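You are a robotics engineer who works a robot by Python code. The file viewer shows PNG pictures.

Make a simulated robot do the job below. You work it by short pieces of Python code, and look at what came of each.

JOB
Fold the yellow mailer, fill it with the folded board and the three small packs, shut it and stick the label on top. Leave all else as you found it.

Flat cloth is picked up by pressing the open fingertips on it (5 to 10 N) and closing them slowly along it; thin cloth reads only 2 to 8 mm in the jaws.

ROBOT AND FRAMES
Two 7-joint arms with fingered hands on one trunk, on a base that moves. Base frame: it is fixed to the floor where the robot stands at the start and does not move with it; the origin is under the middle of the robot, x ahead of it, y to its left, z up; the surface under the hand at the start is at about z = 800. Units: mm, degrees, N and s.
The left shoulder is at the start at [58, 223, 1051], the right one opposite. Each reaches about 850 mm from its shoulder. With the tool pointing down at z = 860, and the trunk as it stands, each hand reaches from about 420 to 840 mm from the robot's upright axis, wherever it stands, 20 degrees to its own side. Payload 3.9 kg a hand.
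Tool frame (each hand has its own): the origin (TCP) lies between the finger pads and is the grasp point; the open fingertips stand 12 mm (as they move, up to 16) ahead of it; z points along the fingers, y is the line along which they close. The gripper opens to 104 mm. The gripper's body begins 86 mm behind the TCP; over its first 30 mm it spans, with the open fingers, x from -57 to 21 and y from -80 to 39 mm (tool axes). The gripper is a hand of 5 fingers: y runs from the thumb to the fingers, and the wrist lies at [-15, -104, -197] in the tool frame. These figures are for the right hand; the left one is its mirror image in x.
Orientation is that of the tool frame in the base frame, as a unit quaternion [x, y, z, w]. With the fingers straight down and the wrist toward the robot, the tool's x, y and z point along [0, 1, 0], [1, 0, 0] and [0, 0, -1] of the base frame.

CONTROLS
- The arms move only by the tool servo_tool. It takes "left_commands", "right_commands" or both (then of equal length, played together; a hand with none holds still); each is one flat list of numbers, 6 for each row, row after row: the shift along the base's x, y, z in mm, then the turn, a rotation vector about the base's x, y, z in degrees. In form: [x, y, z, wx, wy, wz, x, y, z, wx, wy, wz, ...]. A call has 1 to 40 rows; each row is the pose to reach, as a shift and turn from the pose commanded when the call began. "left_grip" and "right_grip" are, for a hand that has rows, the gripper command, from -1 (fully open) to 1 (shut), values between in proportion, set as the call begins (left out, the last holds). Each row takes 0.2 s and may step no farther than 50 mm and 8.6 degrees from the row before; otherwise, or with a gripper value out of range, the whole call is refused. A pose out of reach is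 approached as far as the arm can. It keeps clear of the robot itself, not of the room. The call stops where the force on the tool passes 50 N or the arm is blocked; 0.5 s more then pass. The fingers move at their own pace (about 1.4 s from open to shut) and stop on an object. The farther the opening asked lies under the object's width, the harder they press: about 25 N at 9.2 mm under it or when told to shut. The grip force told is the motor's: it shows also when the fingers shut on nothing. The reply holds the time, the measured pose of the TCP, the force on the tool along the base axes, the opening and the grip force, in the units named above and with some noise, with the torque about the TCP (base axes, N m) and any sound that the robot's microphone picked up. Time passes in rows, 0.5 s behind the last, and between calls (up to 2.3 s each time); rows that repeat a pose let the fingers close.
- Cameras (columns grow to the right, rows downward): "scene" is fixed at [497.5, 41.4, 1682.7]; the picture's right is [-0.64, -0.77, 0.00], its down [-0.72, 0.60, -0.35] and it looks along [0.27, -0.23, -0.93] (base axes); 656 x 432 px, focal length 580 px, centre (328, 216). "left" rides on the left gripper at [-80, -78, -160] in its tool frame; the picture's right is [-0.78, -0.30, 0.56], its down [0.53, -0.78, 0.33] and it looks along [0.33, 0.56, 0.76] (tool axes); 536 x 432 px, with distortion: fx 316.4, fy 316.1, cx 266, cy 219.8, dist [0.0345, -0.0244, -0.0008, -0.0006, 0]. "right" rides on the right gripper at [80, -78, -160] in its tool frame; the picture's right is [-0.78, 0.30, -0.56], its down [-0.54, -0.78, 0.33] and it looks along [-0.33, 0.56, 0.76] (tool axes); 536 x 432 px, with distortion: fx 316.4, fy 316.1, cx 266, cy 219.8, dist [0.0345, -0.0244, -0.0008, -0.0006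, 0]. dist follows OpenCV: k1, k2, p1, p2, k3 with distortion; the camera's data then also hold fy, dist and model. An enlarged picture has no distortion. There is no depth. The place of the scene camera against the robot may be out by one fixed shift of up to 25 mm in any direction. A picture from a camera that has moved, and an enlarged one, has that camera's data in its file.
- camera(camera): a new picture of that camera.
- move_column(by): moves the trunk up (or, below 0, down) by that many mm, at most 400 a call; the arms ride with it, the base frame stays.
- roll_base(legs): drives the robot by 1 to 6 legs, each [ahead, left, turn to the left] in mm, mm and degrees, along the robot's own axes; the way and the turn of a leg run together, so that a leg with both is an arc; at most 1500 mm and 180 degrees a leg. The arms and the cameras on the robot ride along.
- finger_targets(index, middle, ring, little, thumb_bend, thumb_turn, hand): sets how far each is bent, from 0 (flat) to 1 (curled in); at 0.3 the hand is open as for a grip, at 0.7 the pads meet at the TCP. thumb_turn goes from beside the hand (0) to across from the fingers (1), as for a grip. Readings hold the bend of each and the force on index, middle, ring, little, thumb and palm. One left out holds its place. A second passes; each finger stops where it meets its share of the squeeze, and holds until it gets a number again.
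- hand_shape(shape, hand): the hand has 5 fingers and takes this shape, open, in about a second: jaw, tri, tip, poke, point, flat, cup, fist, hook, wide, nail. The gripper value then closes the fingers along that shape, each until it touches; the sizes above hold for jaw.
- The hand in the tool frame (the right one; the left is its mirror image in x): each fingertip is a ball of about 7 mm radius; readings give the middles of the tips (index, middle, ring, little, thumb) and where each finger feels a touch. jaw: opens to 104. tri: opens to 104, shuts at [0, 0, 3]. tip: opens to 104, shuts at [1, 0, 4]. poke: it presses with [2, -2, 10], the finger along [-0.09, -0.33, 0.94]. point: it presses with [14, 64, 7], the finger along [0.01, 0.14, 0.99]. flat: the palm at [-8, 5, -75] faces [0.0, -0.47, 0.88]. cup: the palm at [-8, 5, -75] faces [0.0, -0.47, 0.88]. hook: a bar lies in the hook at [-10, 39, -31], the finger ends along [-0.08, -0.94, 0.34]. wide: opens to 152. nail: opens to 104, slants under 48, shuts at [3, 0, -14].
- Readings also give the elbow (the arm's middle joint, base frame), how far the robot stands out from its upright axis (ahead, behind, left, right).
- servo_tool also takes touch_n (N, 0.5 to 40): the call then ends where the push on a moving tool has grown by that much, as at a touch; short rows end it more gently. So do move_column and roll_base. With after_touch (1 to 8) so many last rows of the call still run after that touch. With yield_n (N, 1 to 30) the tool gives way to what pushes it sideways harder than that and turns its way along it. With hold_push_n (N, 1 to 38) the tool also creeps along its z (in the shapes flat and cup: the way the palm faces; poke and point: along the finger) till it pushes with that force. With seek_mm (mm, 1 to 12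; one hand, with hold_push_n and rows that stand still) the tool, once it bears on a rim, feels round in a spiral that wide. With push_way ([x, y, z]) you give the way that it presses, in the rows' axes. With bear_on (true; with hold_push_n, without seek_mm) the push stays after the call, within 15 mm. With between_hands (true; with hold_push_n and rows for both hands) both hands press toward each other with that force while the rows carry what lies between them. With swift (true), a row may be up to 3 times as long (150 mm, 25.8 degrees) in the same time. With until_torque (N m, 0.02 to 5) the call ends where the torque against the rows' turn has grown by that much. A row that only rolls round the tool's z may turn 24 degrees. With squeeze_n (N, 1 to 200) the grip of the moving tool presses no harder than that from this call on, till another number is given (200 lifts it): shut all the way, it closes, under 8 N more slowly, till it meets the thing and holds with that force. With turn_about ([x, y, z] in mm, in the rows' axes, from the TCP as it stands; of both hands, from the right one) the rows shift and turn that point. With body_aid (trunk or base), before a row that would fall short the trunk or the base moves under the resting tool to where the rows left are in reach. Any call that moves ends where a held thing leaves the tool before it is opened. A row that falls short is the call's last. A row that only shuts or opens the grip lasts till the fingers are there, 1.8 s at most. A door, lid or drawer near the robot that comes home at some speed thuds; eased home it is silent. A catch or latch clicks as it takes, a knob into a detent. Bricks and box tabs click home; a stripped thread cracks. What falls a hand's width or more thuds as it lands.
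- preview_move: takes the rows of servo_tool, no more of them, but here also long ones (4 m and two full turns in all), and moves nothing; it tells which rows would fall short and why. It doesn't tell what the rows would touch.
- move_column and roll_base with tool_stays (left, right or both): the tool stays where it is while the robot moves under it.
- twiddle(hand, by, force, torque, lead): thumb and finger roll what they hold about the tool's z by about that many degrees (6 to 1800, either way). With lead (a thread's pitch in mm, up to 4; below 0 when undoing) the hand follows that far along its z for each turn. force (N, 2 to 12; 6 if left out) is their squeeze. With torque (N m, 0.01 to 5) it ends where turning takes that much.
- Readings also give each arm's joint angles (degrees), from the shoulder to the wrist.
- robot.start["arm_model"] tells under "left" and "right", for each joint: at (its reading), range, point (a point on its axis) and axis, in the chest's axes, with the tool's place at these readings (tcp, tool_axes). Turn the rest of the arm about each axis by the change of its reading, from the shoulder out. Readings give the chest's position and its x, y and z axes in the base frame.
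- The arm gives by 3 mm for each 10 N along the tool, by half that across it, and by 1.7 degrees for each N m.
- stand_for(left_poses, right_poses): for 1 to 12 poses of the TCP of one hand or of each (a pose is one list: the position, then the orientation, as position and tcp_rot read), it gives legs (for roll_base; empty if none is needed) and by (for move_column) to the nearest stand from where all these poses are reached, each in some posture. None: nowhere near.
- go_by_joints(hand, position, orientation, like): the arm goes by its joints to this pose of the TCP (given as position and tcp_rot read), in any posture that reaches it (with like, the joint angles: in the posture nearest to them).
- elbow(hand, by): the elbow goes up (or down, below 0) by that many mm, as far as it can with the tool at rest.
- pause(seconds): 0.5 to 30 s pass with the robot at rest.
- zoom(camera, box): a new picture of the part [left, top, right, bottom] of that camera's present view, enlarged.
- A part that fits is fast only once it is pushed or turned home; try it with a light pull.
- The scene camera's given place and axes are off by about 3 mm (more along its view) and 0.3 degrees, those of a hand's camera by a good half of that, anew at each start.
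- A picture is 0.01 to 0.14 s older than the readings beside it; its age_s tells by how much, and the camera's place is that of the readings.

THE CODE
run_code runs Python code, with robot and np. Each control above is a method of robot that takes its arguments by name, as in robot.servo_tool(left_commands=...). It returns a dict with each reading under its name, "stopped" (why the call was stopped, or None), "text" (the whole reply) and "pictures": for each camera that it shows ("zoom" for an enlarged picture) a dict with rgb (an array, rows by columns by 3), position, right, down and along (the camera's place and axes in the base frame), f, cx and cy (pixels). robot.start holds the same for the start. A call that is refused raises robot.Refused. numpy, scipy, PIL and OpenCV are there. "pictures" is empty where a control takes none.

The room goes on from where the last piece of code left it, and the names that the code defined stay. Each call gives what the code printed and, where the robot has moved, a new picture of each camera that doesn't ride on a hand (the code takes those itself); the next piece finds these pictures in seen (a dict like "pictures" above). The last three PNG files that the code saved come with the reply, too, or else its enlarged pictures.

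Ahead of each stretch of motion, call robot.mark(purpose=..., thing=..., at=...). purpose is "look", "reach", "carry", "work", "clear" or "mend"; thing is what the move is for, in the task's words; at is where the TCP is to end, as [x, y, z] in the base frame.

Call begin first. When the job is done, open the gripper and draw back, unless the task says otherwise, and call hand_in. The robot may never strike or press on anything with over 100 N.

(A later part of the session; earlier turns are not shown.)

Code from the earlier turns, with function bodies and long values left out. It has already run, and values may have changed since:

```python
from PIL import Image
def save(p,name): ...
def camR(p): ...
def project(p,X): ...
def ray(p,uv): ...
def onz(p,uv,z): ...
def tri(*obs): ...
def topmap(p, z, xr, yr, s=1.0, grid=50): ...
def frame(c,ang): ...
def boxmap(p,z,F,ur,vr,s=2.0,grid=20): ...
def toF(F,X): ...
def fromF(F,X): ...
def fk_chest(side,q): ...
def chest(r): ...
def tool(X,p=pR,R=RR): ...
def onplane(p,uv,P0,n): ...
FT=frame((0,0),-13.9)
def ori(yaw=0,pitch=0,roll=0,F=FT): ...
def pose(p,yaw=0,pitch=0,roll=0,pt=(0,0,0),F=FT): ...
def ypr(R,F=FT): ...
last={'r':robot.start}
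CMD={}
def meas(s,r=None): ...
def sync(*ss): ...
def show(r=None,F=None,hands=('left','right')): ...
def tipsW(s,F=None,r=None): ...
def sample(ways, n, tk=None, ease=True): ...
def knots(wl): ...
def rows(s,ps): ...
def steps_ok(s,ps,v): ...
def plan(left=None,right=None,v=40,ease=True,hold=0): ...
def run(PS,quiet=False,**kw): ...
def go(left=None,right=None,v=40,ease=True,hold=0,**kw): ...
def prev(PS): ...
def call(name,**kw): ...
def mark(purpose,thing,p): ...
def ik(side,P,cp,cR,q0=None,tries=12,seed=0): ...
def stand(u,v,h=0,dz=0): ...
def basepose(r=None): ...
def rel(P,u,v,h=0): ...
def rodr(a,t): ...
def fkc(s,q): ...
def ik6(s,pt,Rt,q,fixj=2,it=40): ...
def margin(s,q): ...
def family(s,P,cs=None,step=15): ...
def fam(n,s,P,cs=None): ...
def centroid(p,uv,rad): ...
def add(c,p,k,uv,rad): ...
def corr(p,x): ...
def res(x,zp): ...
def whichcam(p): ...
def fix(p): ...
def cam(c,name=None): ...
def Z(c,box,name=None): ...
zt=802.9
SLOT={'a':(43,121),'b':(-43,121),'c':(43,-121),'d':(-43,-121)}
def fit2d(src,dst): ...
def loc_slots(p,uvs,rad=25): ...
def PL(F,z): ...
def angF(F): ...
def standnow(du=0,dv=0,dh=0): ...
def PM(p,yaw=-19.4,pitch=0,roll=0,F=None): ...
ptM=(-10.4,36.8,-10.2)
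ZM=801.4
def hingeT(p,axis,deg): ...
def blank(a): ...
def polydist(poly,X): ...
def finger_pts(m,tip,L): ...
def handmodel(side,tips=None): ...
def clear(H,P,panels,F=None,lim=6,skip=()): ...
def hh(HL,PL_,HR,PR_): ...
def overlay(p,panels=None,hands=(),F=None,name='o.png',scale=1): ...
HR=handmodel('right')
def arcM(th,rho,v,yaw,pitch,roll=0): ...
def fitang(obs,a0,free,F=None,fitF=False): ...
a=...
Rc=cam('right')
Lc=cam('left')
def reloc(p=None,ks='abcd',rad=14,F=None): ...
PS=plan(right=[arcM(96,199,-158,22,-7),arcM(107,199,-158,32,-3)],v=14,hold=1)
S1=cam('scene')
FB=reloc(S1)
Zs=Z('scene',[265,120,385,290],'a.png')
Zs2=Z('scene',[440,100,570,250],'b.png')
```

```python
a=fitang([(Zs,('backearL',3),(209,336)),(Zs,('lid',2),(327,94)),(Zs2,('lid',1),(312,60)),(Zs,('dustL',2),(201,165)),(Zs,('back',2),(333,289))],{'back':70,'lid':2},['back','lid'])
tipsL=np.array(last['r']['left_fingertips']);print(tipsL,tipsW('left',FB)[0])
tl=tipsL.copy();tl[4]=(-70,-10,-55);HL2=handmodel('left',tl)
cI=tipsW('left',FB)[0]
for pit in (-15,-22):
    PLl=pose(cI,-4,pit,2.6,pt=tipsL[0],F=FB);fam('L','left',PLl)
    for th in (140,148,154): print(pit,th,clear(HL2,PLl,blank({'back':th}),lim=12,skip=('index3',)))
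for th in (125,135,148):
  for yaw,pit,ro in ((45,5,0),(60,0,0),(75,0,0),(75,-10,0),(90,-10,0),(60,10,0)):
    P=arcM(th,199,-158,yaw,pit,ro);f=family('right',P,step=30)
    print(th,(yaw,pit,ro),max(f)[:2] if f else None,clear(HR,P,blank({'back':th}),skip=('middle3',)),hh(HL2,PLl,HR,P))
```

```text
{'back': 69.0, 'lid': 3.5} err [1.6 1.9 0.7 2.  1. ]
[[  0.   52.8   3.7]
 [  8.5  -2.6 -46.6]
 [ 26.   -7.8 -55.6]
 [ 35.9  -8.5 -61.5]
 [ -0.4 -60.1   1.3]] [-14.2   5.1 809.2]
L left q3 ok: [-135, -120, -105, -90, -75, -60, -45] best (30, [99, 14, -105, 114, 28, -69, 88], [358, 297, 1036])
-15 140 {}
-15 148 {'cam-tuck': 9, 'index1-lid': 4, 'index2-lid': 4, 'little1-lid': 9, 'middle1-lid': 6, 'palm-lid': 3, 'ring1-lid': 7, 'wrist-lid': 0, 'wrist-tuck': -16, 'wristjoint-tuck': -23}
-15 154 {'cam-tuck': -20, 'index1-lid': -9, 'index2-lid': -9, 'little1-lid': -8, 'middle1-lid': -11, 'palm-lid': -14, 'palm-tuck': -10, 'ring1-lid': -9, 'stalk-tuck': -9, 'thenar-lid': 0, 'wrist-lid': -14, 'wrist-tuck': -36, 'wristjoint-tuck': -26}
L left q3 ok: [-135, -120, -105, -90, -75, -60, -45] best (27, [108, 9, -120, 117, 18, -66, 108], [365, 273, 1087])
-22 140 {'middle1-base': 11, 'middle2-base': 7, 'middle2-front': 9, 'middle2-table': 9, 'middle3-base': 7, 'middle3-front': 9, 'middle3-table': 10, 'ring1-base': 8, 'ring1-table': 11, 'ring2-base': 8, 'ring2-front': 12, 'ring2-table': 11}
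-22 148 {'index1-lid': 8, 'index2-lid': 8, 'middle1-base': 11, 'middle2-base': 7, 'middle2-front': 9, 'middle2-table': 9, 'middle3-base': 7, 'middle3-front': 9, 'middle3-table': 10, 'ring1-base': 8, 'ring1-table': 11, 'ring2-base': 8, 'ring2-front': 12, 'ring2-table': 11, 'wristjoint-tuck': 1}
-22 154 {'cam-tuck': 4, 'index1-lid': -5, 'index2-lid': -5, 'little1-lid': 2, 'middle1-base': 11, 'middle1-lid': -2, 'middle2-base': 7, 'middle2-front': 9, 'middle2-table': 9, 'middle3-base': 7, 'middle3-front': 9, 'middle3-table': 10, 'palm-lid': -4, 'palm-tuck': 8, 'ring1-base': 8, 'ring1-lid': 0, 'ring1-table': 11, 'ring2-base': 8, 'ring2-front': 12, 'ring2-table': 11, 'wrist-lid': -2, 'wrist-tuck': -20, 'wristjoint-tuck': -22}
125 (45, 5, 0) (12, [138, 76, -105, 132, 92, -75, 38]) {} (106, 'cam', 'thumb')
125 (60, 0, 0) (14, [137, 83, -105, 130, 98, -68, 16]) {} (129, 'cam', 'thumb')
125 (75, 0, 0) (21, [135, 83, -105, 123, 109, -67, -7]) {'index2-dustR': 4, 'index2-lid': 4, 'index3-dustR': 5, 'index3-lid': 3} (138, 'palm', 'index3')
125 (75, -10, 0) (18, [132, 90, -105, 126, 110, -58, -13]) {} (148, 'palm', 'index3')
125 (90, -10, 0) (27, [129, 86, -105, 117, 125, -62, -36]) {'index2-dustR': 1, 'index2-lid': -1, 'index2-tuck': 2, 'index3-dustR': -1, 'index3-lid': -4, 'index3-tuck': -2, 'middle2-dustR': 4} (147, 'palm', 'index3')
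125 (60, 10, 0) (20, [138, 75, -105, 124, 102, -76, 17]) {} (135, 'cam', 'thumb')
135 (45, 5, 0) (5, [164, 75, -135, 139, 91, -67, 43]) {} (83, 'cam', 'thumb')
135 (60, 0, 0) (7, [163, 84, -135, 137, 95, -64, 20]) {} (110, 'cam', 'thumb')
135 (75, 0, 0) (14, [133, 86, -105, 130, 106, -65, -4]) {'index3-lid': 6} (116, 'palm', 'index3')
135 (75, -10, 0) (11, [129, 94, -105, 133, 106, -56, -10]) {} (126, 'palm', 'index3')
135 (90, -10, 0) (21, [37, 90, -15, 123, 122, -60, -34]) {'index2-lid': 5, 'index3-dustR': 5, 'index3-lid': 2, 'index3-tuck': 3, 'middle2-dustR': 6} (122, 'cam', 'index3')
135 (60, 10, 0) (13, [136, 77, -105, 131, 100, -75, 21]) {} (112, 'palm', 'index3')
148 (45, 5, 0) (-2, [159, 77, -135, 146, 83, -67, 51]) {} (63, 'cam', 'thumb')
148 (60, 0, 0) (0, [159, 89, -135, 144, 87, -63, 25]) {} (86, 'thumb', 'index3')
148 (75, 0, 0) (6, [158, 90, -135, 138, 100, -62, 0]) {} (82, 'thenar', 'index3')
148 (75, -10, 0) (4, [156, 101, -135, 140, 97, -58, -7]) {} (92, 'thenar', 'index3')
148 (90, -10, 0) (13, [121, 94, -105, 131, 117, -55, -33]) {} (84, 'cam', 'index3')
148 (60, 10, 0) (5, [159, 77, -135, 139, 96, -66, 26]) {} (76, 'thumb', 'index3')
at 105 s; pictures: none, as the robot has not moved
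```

```python
def legto(u,v,h):
    bp,bR=basepose();d=(fromF(FT,(u,v,0))-bp)@bR;th=np.radians(h-13.9-last['r']['robot x, y, heading'][2])
    if abs(th)>1e-3:
        V=np.array([[np.sin(th),-(1-np.cos(th))],[1-np.cos(th),np.sin(th)]])/th;d=np.linalg.solve(V,d[:2])
    return [round(float(d[0]),1),round(float(d[1]),1),round(float(np.degrees(th)),1)]
cs=stand(-40,-30,0)
for th,yaw,pit in ((72,12,-10),(110,32,-3),(143,55,0)): fam(str(th),'right',arcM(th,199,-158,yaw,pit),cs)
fam('L','left',PLl,cs)
mark('work','yellow mailer',meas('right'))
print(legto(-40,-30,0))
r=call('roll_base',legs=[legto(-40,-30,0)],tool_stays='both');sync();show();print(toF(FT,basepose()[0]),r['robot x, y, heading'])
r=call('finger_targets',hand='left',thumb_turn=0.25,thumb_bend=0.5);show(hands=('left',));print(r['left_fingertips'],r['left_bend'])
FB=reloc()
```

```text
72 right q3 ok: [-135, -120, -105, -90, -75, -60, -45, -30, -15, 0] best (53, [110, 36, -90, 74, 65, -62, 45], [291, -428, 1102])
110 right q3 ok: [-135, -120, -105, -90, -75, -60, -45, -30, -15] best (45, [115, 51, -90, 99, 81, -66, 33], [233, -493, 1112])
143 right q3 ok: [-135, -120, -105, -90, -75, -60, -45, -30, -15] best (31, [121, 60, -105, 113, 95, -53, 11], [186, -528, 1112])
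L left q3 ok: [-135, -120, -105, -90, -75, -60, -45, -30] best (39, [95, 22, -105, 105, 18, -66, 91], [328, 298, 1018])
[-90.8, 52.3, -13.8]
t 108.1 stopped: None
left [532.7 -42.8 814.6] ypr [-15.4   0.8   2.5] F [ 0.7 -1.4  8.1] w 90.4 tip ff [9.0, 0.0, 0.1, 0.0, 0.0, 0.0] q [70, 10, -57, 92, 30, -91, 43]
right [ 679.  -244.3  971.6] ypr [ 0.1 -9.5  0.3] F [-0.   0.2 -0.4] w 159.9 fingers ff [0.0, 0.4, 0.1, 0.0, 0.0, 0.1] q [118, 35, -103, 73, 74, -56, 46]
  > left_touch: [[-4.1, 57.3, 10.4], -, -, -, -]
  > right_touch: [-, [-8.6, 32.1, -12.5], -, -, -]
[-42.8 -27.7   0. ] [-48.2, -16.6, -13.6]
t 109.6 stopped: None
left [535.1 -43.  814.6] ypr [-15.3   0.4   2.5] F [ 2.9 -1.1  9.5] w 69.2 fingers ff [9.5, 0.0, 0.0, 0.0, 0.0, 0.0] q [70, 11, -57, 92, 30, -91, 43]
  > left_mean force: [1.51, -2.11, 9.56]
  > left_touch: [[-2.2, 50.0, 10.8], -, -, -, -]
  > right_mean force: [0.4, -0.31, -0.11]
  > right_touch: [-, [-8.6, 32.1, -12.4], -, -, -]
[[-0.1, 46.0, 5.7], [8.5, -2.6, -46.6], [26.0, -7.8, -55.6], [35.9, -8.5, -61.5], [-28.9, -32.4, 0.2]] [0.37, 0.93, 0.95, 0.96, 0.51, 0.84]
centre T [594.7 -66.6] angle to table -12.83 err [0.2 0.2 0.4 0.5]
at 110 s; pictures: scene
```

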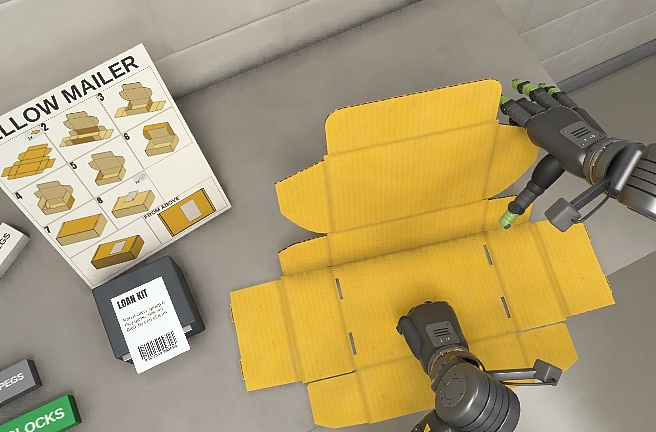

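```python
tI=np.array([0,48,5.5]);p,R=meas('left');cI=toF(FB,p+R@tI);print(cI)
PLl=pose(cI,-6,-18,2.6,pt=tI,F=FB)
mark('work','yellow mailer',PLl)
r=go(left=[PLl],v=18,hold=2,hold_push_n=8,bear_on=True,push_way=[0,0,-1])
print(r['left_fingertips'],tipsW('left',FB))
HL=handmodel('left');FB=reloc()
for th,yaw,pit in ((110,32,-3),(128,45,0),(138,52,0),(144,55,0)):
    P=arcM(th,199,-158,yaw,pit);print(th,clear(HL,meas('left'),blank({'back':th-5,'lid':7}),lim=10,skip=('index3',)),clear(HR,P,blank({'back':th}),skip=('middle3',)),hh(HL,meas('left'),HR,P))
```

```text
[-15.5   7.9 808.8]
t 112.2 stopped: None
left [534.8 -40.3 810.5] ypr [-18.8 -16.6   2.6] F [ 0.7 -0.1 -0.1] w 88.1 fingers ff [0.1, 0.0, 0.0, 0.0, 0.0, 0.0] q [63, 18, -60, 105, 16, -78, 47]
  > left_mean force: [0.11, 1.1, 2.81]
  > right_mean force: [0.31, -0.19, -0.49]
[[-1.7, 39.9, 6.9], [8.5, -2.6, -46.6], [26.0, -7.8, -55.6], [35.9, -8.5, -61.5], [-70.7, -30.9, -19.6]] [[ -24.4    6.8  815.2]
 [ -79.4   20.3  854.7]
 [ -85.4   38.1  862.6]
 [ -86.9   47.9  868.5]
 [-105.8  -55.2  817.3]]
centre T [585.3 -63.6] angle to table -14.83 err [1.5 1.  1.1 1.7]
110 {'thumb-front': 8} {} (90, 'cam', 'thumb')
128 {'thumb-front': 8} {} (72, 'cam', 'thumb')
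138 {'thumb-front': 8} {} (77, 'cam', 'thumb')
144 {'index1-lid': 7, 'index2-lid': 7, 'middle1-lid': 6, 'palm-lid': 4, 'ring1-lid': 8, 'thumb-front': 8, 'wrist-lid': 5, 'wrist-tuck': -6, 'wristjoint-tuck': -17} {} (83, 'cam', 'thumb')
at 112 s; pictures: scene
```

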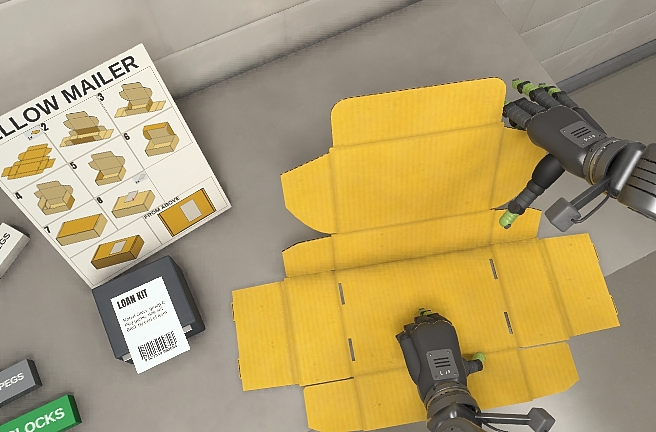

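```python
p,R=meas('left');sync('left')
r=go(left=[(p-[0,0,22],R)],v=3,ease=False,touch_n=8)
print(r['left_fingertips'],r['left_bend'],tipsW('left',FB)[[0,4]])
S1=cam('scene');FB=reloc(S1)
overlay(S1,blank({'back':65,'lid':2}),[(handmodel('left'),meas('left'))],scale=2)
Z('right',[240,130,380,250],'a.png')
```

```text
t 114.0 stopped: stopped in row 6 (left hand): the force on the tool changed by as much as was asked; the commanded pose now lies on the row's line, as far along as the tool got
left [536.1 -40.1 803.1] ypr [-18.8 -17.4   2.7] F [-0.   0.9  1.6] w 101.5 fingers ff [2.8, 0.0, 0.1, 0.0, 0.1, 0.0] q [61, 18, -60, 105, 14, -76, 47]
  > left_touch: [[-1.9, 39.0, 11.7], -, -, -, -]
  > right_touch: [-, [-9.0, 32.3, -13.8], -, -, -]
[[0.3, 40.6, 6.9], [8.5, -2.6, -46.6], [26.0, -7.8, -55.6], [35.9, -8.5, -61.5], [-86.8, -24.3, -37.7]] [0.4, 0.93, 0.95, 0.96, 0.38, 0.37] [[-12.8   8.  808.6]
 [-92.8 -75.9 827.8]]
centre T [580.3 -60.6] angle to table -15.87 err [0.6 0.3 0.5 1. ]
at 114 s; pictures: scene, o.png, a.png
```

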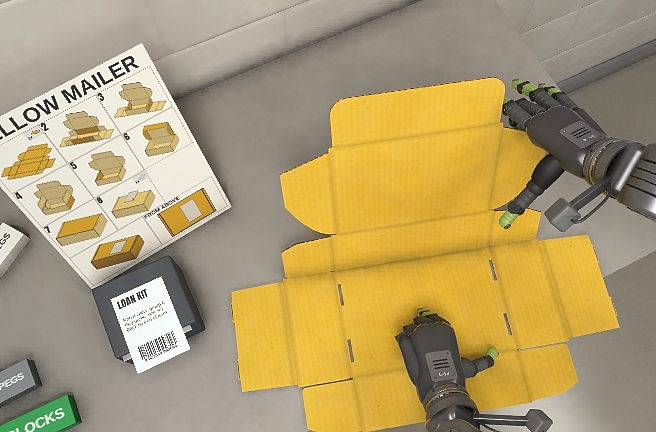

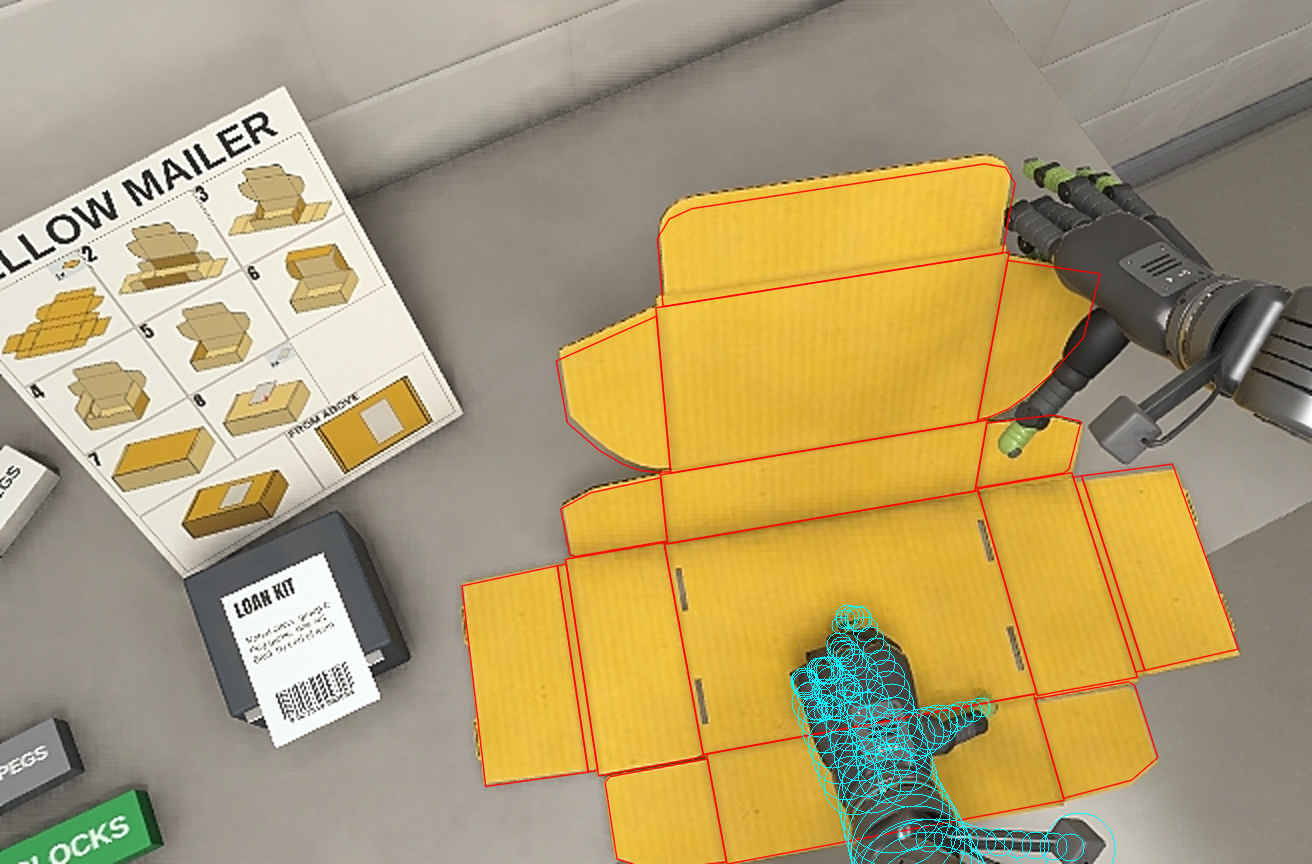

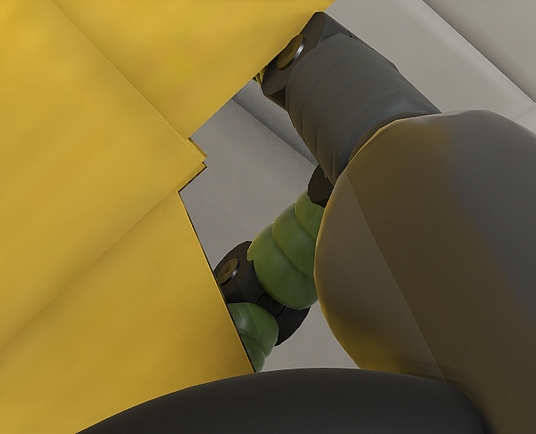

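```python
p,R=meas('left');sync('left')
r=go(left=[(p-[0,0,3],R)],v=3,hold=6,hold_push_n=8,bear_on=True)
print(r['left_fingertips'],tipsW('left',FB)[[0,4]])
FB=reloc();HL=handmodel('left')
print(clear(HL,meas('left'),blank({'back':135,'lid':7}),lim=10,skip=('index3',)), toF(FB,CMD['right'][0]+CMD['right'][1]@ptM))
if r['left_finger forces'][0]>6:
    ARC2=[(80,200,-158,12,-10),(96,199,-158,22,-7),(112,198,-158,34,-3),(128,197,-158,46,0),(140,197,-158,53,0)]
    mark('work','yellow mailer',arcM(*ARC2[-1]))
    PS=plan(right=[arcM(*a) for a in ARC2],v=22,hold=3);prev(PS)
    r=run(PS);S2=cam('scene')
    r=go(right=[arcM(128,197,-158,46,0),arcM(112,198,-160,34,-3),arcM(96,199,-160,24,-7),arcM(82,199,-162,16,-9)],v=24)
    S1=cam('scene');FB=reloc(S1);overlay(S2,blank({'back':135,'lid':7}),name='a.png',scale=1.5);overlay(S1,blank({'back':82}),name='b.png',scale=1.5)
```

```text
t 115.5 stopped: None
left [535.8 -40.7 800.8] ypr [-18.9 -18.    2.8] F [-2.3  1.   7.5] w 107.0 fingers ff [7.9, 0.0, 0.0, 0.0, 0.0, 0.0] q [61, 18, -60, 105, 13, -76, 48]
  > left_mean force: [-1.69, 1.05, 7.61]
  > left_touch: [[0.2, 40.4, 10.8], -, -, -, -]
  > right_mean force: [0.06, -0.25, 0.08]
  > right_touch: [-, [-9.1, 31.7, -14.0], -, -, -]
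[[0.2, 42.6, 8.3], [8.5, -2.6, -46.6], [26.0, -7.8, -55.6], [35.9, -8.5, -61.5], [-91.9, -20.1, -44.4]] [[ -5.2   5.3 806.1]
 [-84.6 -85.2 832.5]]
centre T [578.4 -60.1] angle to table -16.42 err [0.3 0.3 0.1 0.3]
{'wristjoint-tuck': 6} [ 184.7 -148.5  987.7]
21 rows: every row is in reach
right fingertips at the last pose, as now bent (base frame): [[458.0, -258.0, 949.0], [412.0, -301.0, 934.0], [475.0, -298.0, 948.0], [464.0, -327.0, 960.0], [284.0, -254.0, 961.0]]
t 119.8 stopped: None
right [ 434.9 -205.4  924.5] ypr [36.4 -0.2 -0. ] F [ 0.5 -0.2  1.1] w 160.1 fingers ff [0.0, 1.2, 0.1, 0.0, 0.0, 0.0] q [121, 61, -101, 120, 87, -58, 27]
  > left_mean force: [-1.84, 1.18, 8.14]
  > left_touch: [[0.5, 41.2, 11.9], -, -, -, -]
  > right_mean force: [0.69, -0.12, 1.01]
  > right_touch: [-, [-5.9, 32.7, -3.0], -, -, -]
t 122.6 stopped: None
right [ 611.8 -237.8  982. ] ypr [-0.7 -8.7  0.1] F [ 0.7 -0.9 -0.6] w 160.1 fingers ff [0.0, 0.2, 0.1, 0.1, 0.0, 0.0] q [122, 42, -103, 91, 70, -64, 56]
  > left_touch: [[-0.6, 40.9, 10.9], -, -, -, -]
centre T [578.5 -60.1] angle to table -16.51 err [0.4 0.4 0.2 0.3]
at 123 s; pictures: scene, a.png, b.png
```

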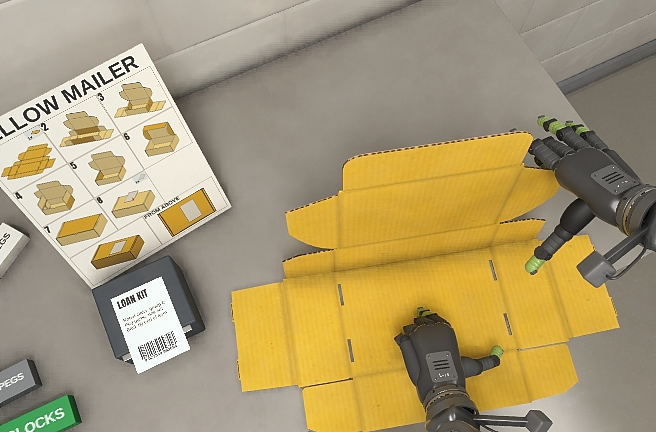

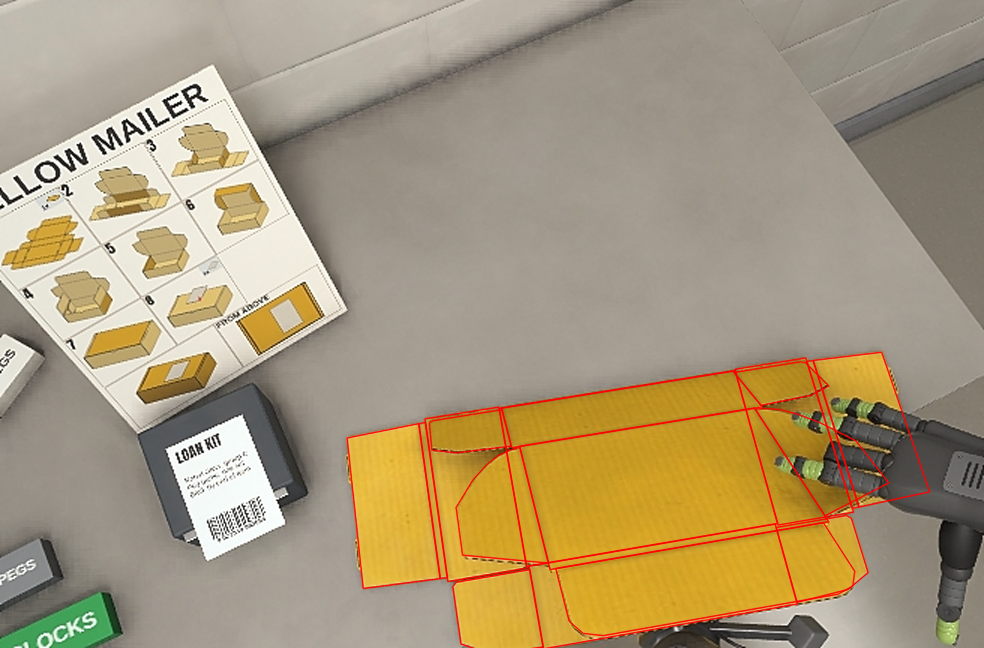

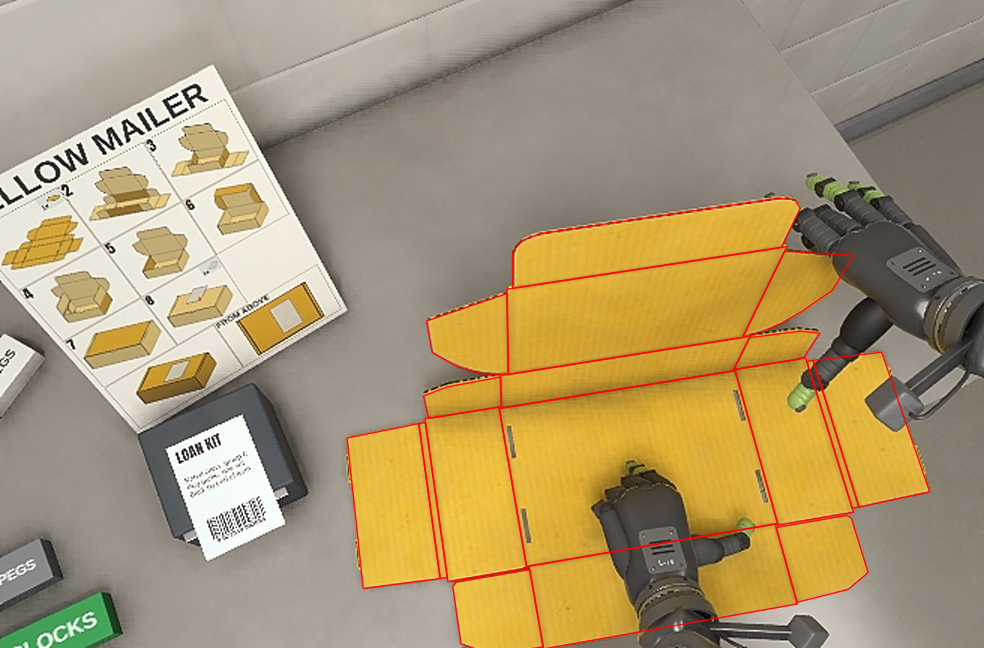

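```python
ST={'back':80,'lid':1}
ptP={'left':(-2,-2,10),'right':(2,-2,10)}
ptF=(-11,107,-22)
def arcF(th,rho,v,yaw,pitch,roll=0):
    t=np.radians(th);return pose((-81-rho*np.cos(t)-8.4*np.sin(t),v,ZM+rho*np.sin(t)-8.4*np.cos(t)),yaw,pitch,roll,pt=ptF,F=FB)
Phold=pose((6,15,803),-75,-18,0,pt=ptP['left'],F=FB);fam('hold','left',Phold)
tr=np.array(last['r']['right_fingertips']);tr[1]=ptF;tr[3]=(-36,-8,-61);HRf=handmodel('right',tr)
tl=np.array([(-2,0,3),(8.5,-2.6,-46.6),(26,-7.8,-55.6),(35.9,-8.5,-61.5),(-10,-40,-40)]);HLp=handmodel('left',tl)
for th,pit in ((0,-15),(30,-14),(60,-12),(90,-8),(120,-2),(145,3)):
    P=arcF(th,58,-35,28,pit);B=blank({**ST,'front':th});f=family('right',P,step=30)
    print(th,max(f),clear(HRf,P,B),clear(HLp,Phold,B,lim=10,skip=('index3',)),hh(HLp,Phold,HRf,P))
```

```text
hold left q3 ok: [-105, -90, -75, -60, -45, -30, -15, 0] best (34, [87, 11, -75, 41, 125, -67, -75], [335, 240, 982])
0 (6, [109, 11, -135, 138, 19, -89, 136], [342, -298, 1090]) {'index3-front': 0, 'middle2-front': -9, 'middle3-front': -8, 'ring2-front': -10, 'ring3-front': -9} {} (138, 'index2', 'middle3')
30 (4, [120, 9, -135, 140, 26, -83, 139], [330, -287, 1147]) {'middle2-front': 0, 'middle3-front': 0, 'ring2-front': -3, 'ring3-front': -2} {} (131, 'index2', 'middle3')
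60 (4, [129, 11, -135, 140, 33, -73, 137], [309, -300, 1195]) {'middle3-front': 0, 'ring2-front': 5, 'ring3-front': 0} {} (111, 'index1', 'middle3')
90 (8, [135, 16, -135, 136, 40, -61, 128], [288, -327, 1221]) {'middle3-front': 0, 'ring3-front': 0} {} (84, 'index1', 'middle3')
120 (15, [109, 35, -105, 129, 50, -76, 92], [298, -420, 1089]) {'middle3-front': 0, 'ring3-front': 1} {'thenar-front': 10} (56, 'index1', 'middle3')
145 (22, [109, 35, -105, 122, 57, -72, 85], [298, -421, 1091]) {'middle3-front': 0, 'ring3-front': 2} {'thenar-front': 5, 'thumb-front': -6} (38, 'index1', 'middle3')
at 123 s; pictures: none, as the robot has not moved
```

```python
Lw=[pose((-3,6,826),-8,-18,2,pt=tI,F=FB),pose((3,10,838),-40,-18,0,pt=tI,F=FB),pose((10,-12,845),-85,-18,0,pt=tI,F=FB)]
Rw=[PM((138,-200,997),18,-9),PM((80,-262,985),28,-6),PM((-110,-200,900),35,-6)]
PS=plan(left=Lw,right=Rw,v=40)
HR=handmodel('right');HL=handmodel('left');B=blank(ST)
for i,(a,b) in enumerate(zip(PS['left'],PS['right'])):
    c=clear(HR,b,B,lim=3);d=clear(HL,a,B,lim=3);h=hh(HL,a,HR,b)
    if c or d or h[0]<30: print(i,c,d,h)
pr=prev(PS)
if pr.get('every row is in reach') is not None:
    mark('reach','yellow mailer',arcF(0,58,-35,35,-10))
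    run(PS)
    r=call('hand_shape',shape='poke',hand='left');print(r['left_fingertips'])
    r=call('finger_targets',hand='right',middle=0.0,little=1.0);print(r['right_fingertips'],r['left_fingertips'])
    S1=cam('scene');FB=reloc(S1,'abc') if False else FB
```

```text
0 {} {'index3-base': 2} (162, 'palm', 'thumb')
15 rows: every row is in reach
left fingertips at the last pose, as now bent (base frame): [[553.0, -208.0, 836.0], [586.0, -158.0, 874.0], [603.0, -160.0, 881.0], [615.0, -161.0, 887.0], [501.0, -101.0, 867.0]]
right fingertips at the last pose, as now bent (base frame): [[406.0, -288.0, 921.0], [351.0, -315.0, 900.0], [411.0, -331.0, 920.0], [389.0, -356.0, 930.0], [242.0, -230.0, 916.0]]
t 126.5 stopped: None
left [596.  -27.  829.7] ypr [-101.3  -16.8   -0.4] F [-0.9 -0.7 -0.2] w 105.5 fingers ff [0.0, 0.1, 0.0, 0.1, 0.1, 0.1] q [89, 0, -52, 17, 104, -89, -89]
right [ 378.9 -223.1  886.3] ypr [18.2 -5.9  0.3] F [-0.8  0.  -0.3] w 160.1 fingers ff [0.0, 0.0, 0.0, 0.1, 0.0, 0.0] q [118, 70, -104, 142, 59, -63, 63]
[[-2.5, 3.8, 3.7], [8.7, -3.8, -41.4], [25.5, -7.1, -51.4], [37.7, -7.9, -55.4], [-11.5, 0.3, -37.5]]
[[10.8, 95.9, -25.0], [-10.8, 67.9, -8.6], [-31.3, 97.0, -24.4], [-60.9, 41.2, -16.0], [81.8, -62.5, -37.5]] [[-2.4, -0.3, 3.1], [9.1, -3.6, -46.6], [24.5, -6.4, -55.3], [38.6, -8.4, -61.3], [-5.8, -2.7, -40.5]]
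at 129 s; pictures: scene
```

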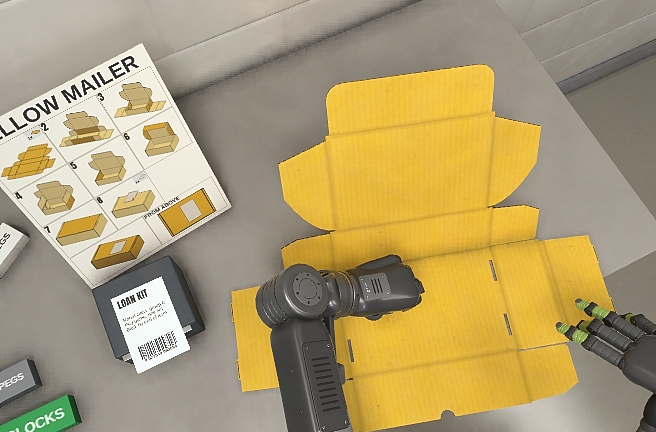

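```python
Zs=Z('scene',[265,50,560,280],'a.png')
S1=cam('scene');FB=reloc(S1,'bcd')
overlay(Zs,blank({'back':60,'lid':1}),name='b.png',scale=1.5)
```

```text
centre T [578.1 -59.9] angle to table -16.59 err [0.2 0.1 0.2]
at 129 s; pictures: a.png, b.png
```

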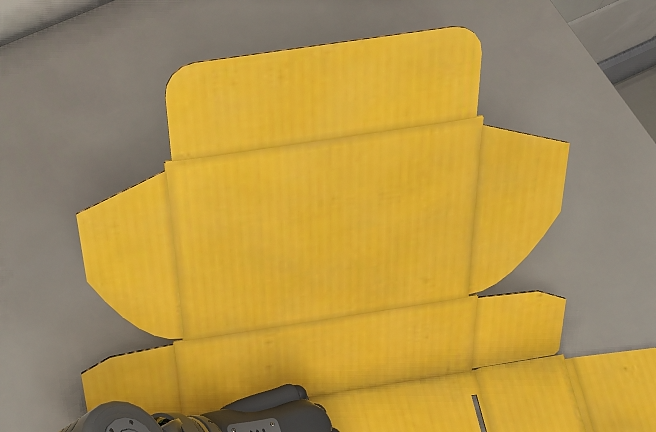

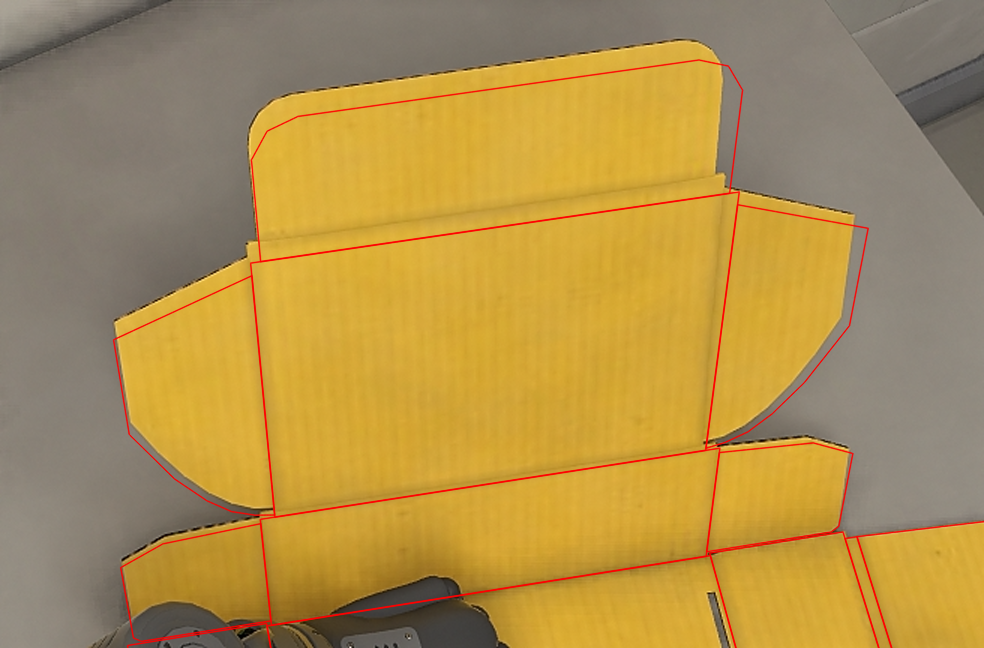

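```python
ST={'back':56,'lid':1}
tipsPoint=np.array([(14,63,0),(-9.1,-3.6,-46.6),(-24.5,-6.4,-55.3),(-38.6,-8.4,-61.3),(5.8,-2.7,-40.5)])
ptI=tuple(tipsPoint[0]);HRp=handmodel('right',tipsPoint);HL=handmodel('left');ptLp=(-2.4,-0.3,3.1)
def PI(p,yaw,pitch=0,roll=0): return pose(p,yaw,pitch,roll,pt=ptI,F=FB)
def arcI(th,rho,v,yaw,pitch,roll=0,off=8.4):
    t=np.radians(th);return PI((81+rho*np.cos(t)+off*np.sin(t),v,ZM+rho*np.sin(t)-off*np.cos(t)),yaw,pitch,roll)
Phold=pose((-15,236,809.8),-35,-20,0,pt=ptLp,F=FB);fam('hold','left',Phold)
ARC3=[(56,205,-148,0,5,0,19),(72,198,-148,5,5,0,15),(90,194,-148,12,3,0,10),(110,192,-146,25,0,0,8.4),(130,188,-144,38,0,0,8.4),(150,184,-142,48,0,0,8.4),(165,180,-140,52,2,0,8.4),(177,178,-140,55,3,0,8.4)]
for a in ARC3:
    P=arcI(*a);d=min(a[0]/20,9);B=blank({'back':a[0]-0.6*d,'lid':d});f=family('right',P,step=30)
    print(a[0],max(f),clear(HRp,P,B),clear(HL,Phold,B,lim=12,skip=('index3',)),hh(HL,Phold,HRp,P))
```

```text
hold left q3 ok: [-105, -90, -75, -60, -45, -30, -15, 0] best (61, [67, 38, -45, 69, 93, -54, -43], [250, 385, 918])
56 (42, [118, 25, -105, 55, 85, -72, 48], [312, -372, 1143]) {'index2-dustR': -1, 'index3-dustR': 1} {'index2-innerL': 12} (386, 'palm', 'cam')
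72 (41, [124, 33, -105, 72, 85, -74, 52], [284, -413, 1163]) {'index2-dustR': -2, 'index3-dustR': 2} {'index2-innerL': 12} (400, 'palm', 'cam')
90 (41, [129, 42, -105, 92, 84, -74, 55], [249, -455, 1171]) {'index2-dustR': 0, 'index3-dustR': 2} {'index2-innerL': 12} (391, 'index1', 'index3')
110 (35, [131, 52, -105, 109, 83, -69, 52], [211, -497, 1158]) {'index3-dustR': 0, 'middle1-dustR': 1, 'middle2-dustR': 1} {'index2-innerL': 12} (376, 'index1', 'index3')
130 (25, [128, 60, -105, 119, 83, -63, 43], [185, -524, 1133]) {'index3-dustR': 0, 'middle1-dustR': 2, 'middle2-dustR': 2} {'index2-innerL': 12} (364, 'index1', 'index3')
150 (18, [121, 65, -105, 126, 80, -57, 35], [171, -539, 1103]) {'index3-dustR': 0} {'index2-innerL': 12} (358, 'index1', 'index3')
165 (17, [114, 65, -105, 127, 76, -54, 33], [175, -540, 1085]) {'index3-dustR': -1} {'index2-innerL': 12} (355, 'index1', 'index2')
177 (18, [108, 65, -105, 126, 72, -51, 29], [179, -539, 1068]) {'index3-dustR': -1} {'index2-innerL': 12} (355, 'index1', 'index2')
at 129 s; pictures: none, as the robot has not moved
```

```python
mark('mend','yellow mailer',arcI(*ARC3[0]))
r=call('hand_shape',shape='point',hand='right');print(r['right_fingertips'])
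Lw=[pose((5,90,850),-68,-18,0,pt=ptLp,F=FB),pose((-10,200,845),-45,-20,0,pt=ptLp,F=FB),pose((-15,236,828),-35,-20,0,pt=ptLp,F=FB),pose((-15,236,813),-35,-20,0,pt=ptLp,F=FB)]
Rw=[PI((40,-190,985),22,0),PI((165,-172,1015),8,3),PI((218,-155,995),2,5),arcI(*ARC3[0])]
Rw[-1]=(Rw[-1][0]+FB[1]@np.array([5,0,0]),Rw[-1][1])
def check(PS,B,Hs,lim=3,skip=()):
    bad=0
    for i in range(len(next(iter(PS.values())))):
        o={s:clear(Hs[s],PS[s][i],B,lim=lim,skip=skip) for s in PS}
        h=hh(Hs['left'],PS['left'][i] if 'left' in PS else CMD['left'],Hs['right'],PS['right'][i] if 'right' in PS else CMD['right'])
        if any(o.values()) or h[0]<15: print(i,o,h);bad+=1
    return bad
PS=plan(left=Lw,right=Rw,v=42)
check(PS,blank(ST),{'left':HL,'right':HRp});pr=prev(PS)
```

```text
[[13.5, 68.2, -1.4], [-9.8, -6.9, -55.2], [-24.8, -10.9, -56.4], [-36.9, -10.5, -60.5], [19.0, 33.2, -27.1]]
13 rows: every row is in reach
left fingertips at the last pose, as now bent (base frame): [[654.0, 14.0, 808.0], [656.0, 37.0, 854.0], [669.0, 49.0, 860.0], [679.0, 58.0, 866.0], [644.0, 28.0, 849.0]]
right fingertips at the last pose, as now bent (base frame): [[662.0, -437.0, 962.0], [590.0, -422.0, 1022.0], [579.0, -433.0, 1023.0], [574.0, -444.0, 1027.0], [637.0, -416.0, 990.0]]
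at 131 s; pictures: scene
```

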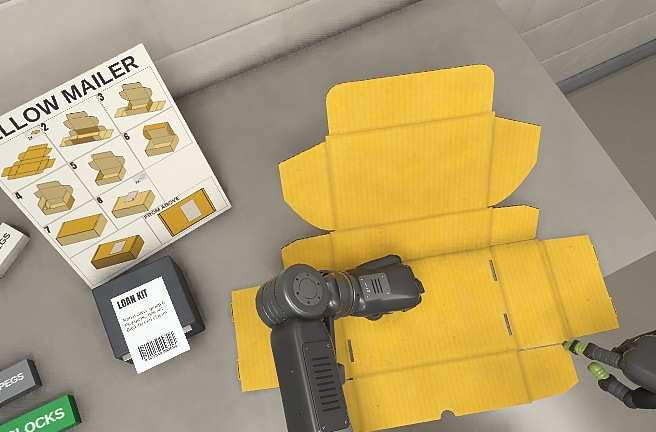

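```python
r=robot.camera(camera='right');print([k for k in r]);print(r['text'][:300])
print(robot.preview_move(right_commands=[0,0,0,0,0,0])['text']);print(meas('right'))
save(r['pictures']['right'],'a.png')
```

```text
['stopped', 'text', 'taken', 'pictures']
taken
every row is in reach
right fingertips at the last pose, as now bent (base frame): [[381.0, -287.0, 895.0], [303.0, -317.0, 940.0], [300.0, -333.0, 941.0], [301.0, -345.0, 945.0], [343.0, -285.0, 916.0]]
(array([ 314.2, -307.7,  886.4]), array([[-0.1,  1. ,  0.1],
       [ 1. ,  0.1,  0. ],
       [ 0. ,  0.1, -1. ]]))
at 131 s; pictures: scene, a.png
```

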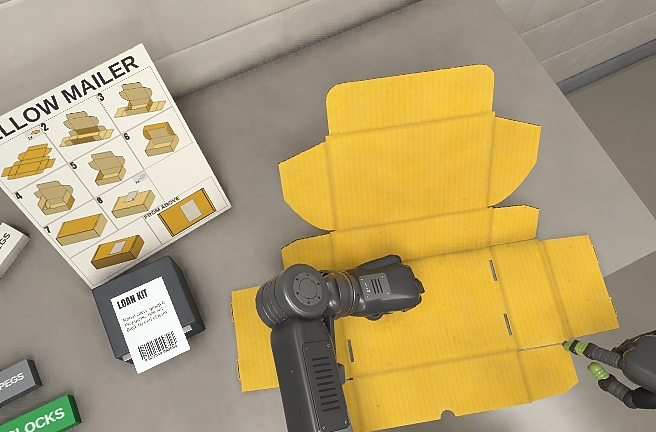

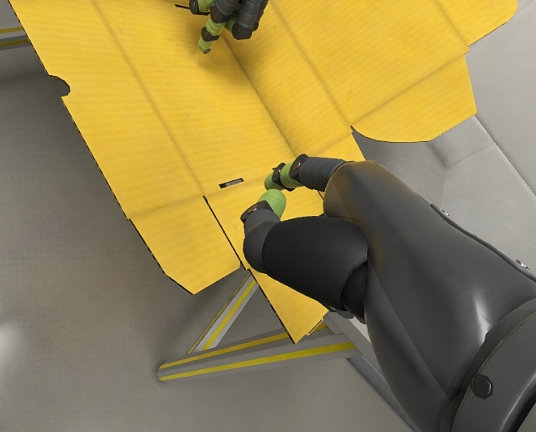

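```python
r=go(left=Lw[:2]+[Lw[3]],right=Rw[:2]+[PI((218,-152,1008),2,5)],v=42)
print(r['right_fingertips'],r['right_bend'])
mark('work','yellow mailer',Phold)
r=go(left=[pose((-15,236,808),-35,-20,0,pt=ptLp,F=FB)],v=4,hold=5,hold_push_n=12,bear_on=True)
print(r['right_fingertips'],tipsW('left',FB)[0])
FB=reloc()
```

```text
t 134.5 stopped: None
left [631.7 174.8 811.3] ypr [-51.5 -19.3  -0.2] F [-0.2 -1.6  3.1] w 0.4 poke ff [3.4, 0.1, 0.0, 0.0, 0.0, 0.0] q [69, 39, -49, 69, 95, -54, -42]
right [ 679.2 -264.3 1014.2] ypr [-14.9   5.   -0.2] F [-0.5 -0.6  0.5] w 0.0 point ff [0.0, 0.0, 0.0, 0.1, 0.0, 0.1] q [121, 23, -100, 47, 85, -77, 39]
  > left_touch: [[-4.8, 3.1, 10.3], -, -, -, -]
[[14.2, 61.9, 0.2], [-9.9, -6.7, -58.2], [-25.4, -10.1, -63.4], [-36.7, -10.4, -66.9], [17.9, 31.3, -26.9]] [0.29, 1.0, 1.0, 1.0, 0.99, 0.87]
t 136.1 stopped: None
left [632.1 174.7 811.4] ypr [-51.5 -19.5  -0.1] F [-3.2  0.3 11.5] w 0.4 poke ff [12.0, 0.0, 0.0, 0.0, 0.0, 0.0] q [69, 39, -48, 68, 95, -53, -43]
  > left_mean force: [-2.44, 0.0, 13.03]
  > left_touch: [[-5.7, 4.5, 11.3], -, -, -, -]
  > right_mean force: [-0.11, 0.12, 0.19]
[[14.2, 61.9, 0.2], [-9.9, -6.7, -58.2], [-25.4, -10.1, -63.4], [-36.7, -10.4, -66.9], [17.9, 31.3, -26.9]] [-15.2 238.1 808.8]
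centre T [578.4 -59.2] angle to table -16.7 err [0.1 0.3 0.3 0.3]
at 136 s; pictures: scene
```

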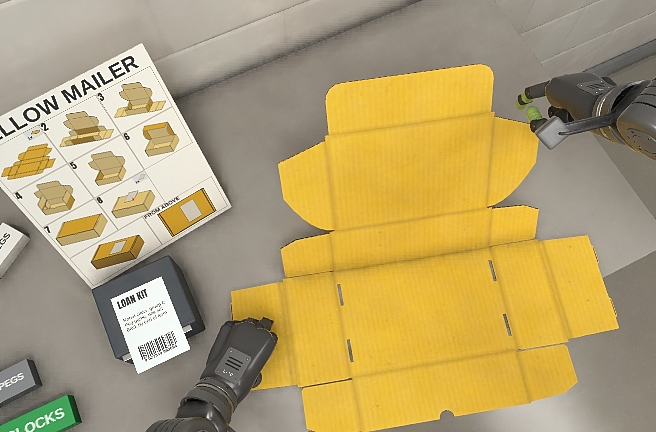

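```python
HRp=handmodel('right');ptI=tuple(last['r']['right_fingertips'][0]);HL=handmodel('left')
ARC3=[(56,206,-148,0,5,0,22),(72,202,-148,5,5,0,14),(90,201,-148,12,3,0,9),(110,201,-146,25,0,0,8.4),(130,198,-144,38,0,0,8.4),(150,188,-142,48,0,0,8.4),(165,180,-140,52,2,0,8.4),(177,178,-140,55,3,0,8.4)]
for a in ARC3:
    P=arcI(*a);d=min(a[0]/20,9);B=blank({'back':a[0]-0.6*d,'lid':d});print(a[0],clear(HRp,P,B))
mark('mend','yellow mailer',arcI(*ARC3[-1]))
PS=plan(right=[arcI(*a) for a in ARC3[:5]],v=26);prev(PS)
r=run(PS)
S1=cam('scene');overlay(S1,blank({'back':126,'lid':6}),scale=1.5)
```

```text
56 {'index2-dustR': 2, 'index3-dustR': 5}
72 {'index2-dustR': 0, 'index3-dustR': 2}
90 {'index2-dustR': 2, 'index3-dustR': 1}
110 {'index3-dustR': 0}
130 {'index3-dustR': 0}
150 {'index3-dustR': 0}
165 {'index3-dustR': -1}
177 {'index3-dustR': -1}
19 rows: every row is in reach
right fingertips at the last pose, as now bent (base frame): [[440.0, -300.0, 959.0], [374.0, -333.0, 1017.0], [373.0, -348.0, 1022.0], [375.0, -360.0, 1026.0], [408.0, -300.0, 986.0]]
t 140.9 stopped: None
right [ 446.7 -219.3  958.9] ypr [20.9 -0.   0.2] F [-0.1  0.2  0.8] w 96.4 point ff [0.8, 0.0, 0.0, 0.0, 0.0, 0.0] q [126, 59, -100, 120, 83, -67, 44]
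  > left_touch: [[-5.3, 3.9, 11.7], -, -, -, -]
  > right_touch: [[17.4, 59.1, 4.1], -, -, -, -]
at 141 s; pictures: scene, o.png
```

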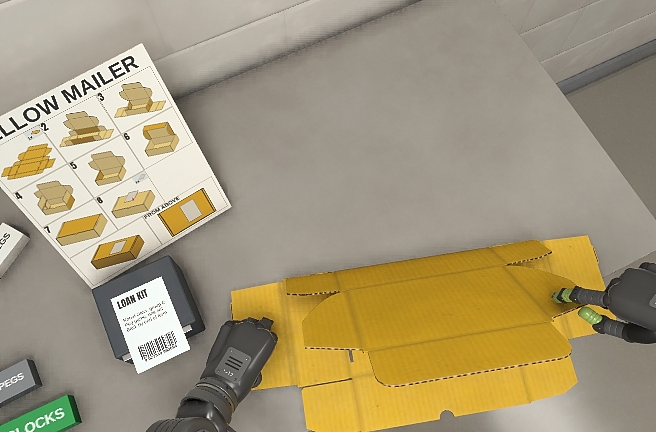

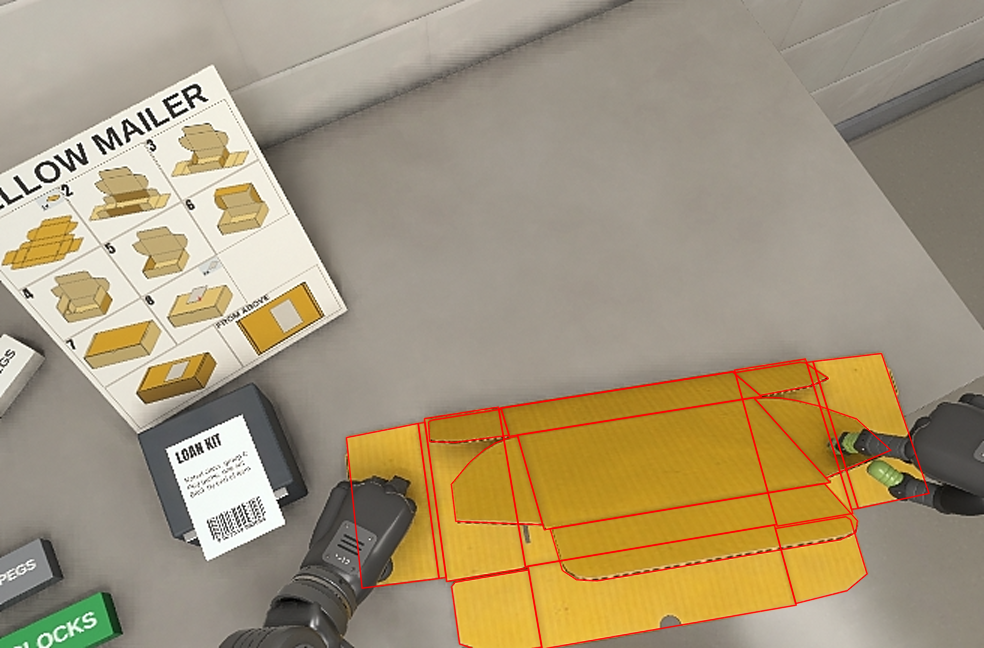

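```python
PS=plan(right=[arcI(*a) for a in ARC3[5:]],v=22,hold=5)
r=run(PS);S2=cam('scene');overlay(S2,blank({'back':171,'lid':9}),name='a.png',scale=1.5)
Z('scene',[270,230,600,432],'b.png')
```

```text
t 144.0 stopped: None
right [ 407.3 -215.2  824.7] ypr [38.1  2.2 -0. ] F [-0.  -1.6  4.8] w 0.1 point ff [4.5, 0.0, 0.0, 0.1, 0.0, 0.0] q [111, 64, -108, 126, 72, -49, 31]
  > left_mean force: [-0.51, 0.18, 11.19]
  > left_touch: [[-5.2, 3.4, 9.8], -, -, -, -]
  > right_mean force: [-0.34, -2.16, 5.58]
  > right_touch: [[11.5, 69.4, 5.6], -, -, -, -]
at 144 s; pictures: scene, a.png, b.png
```

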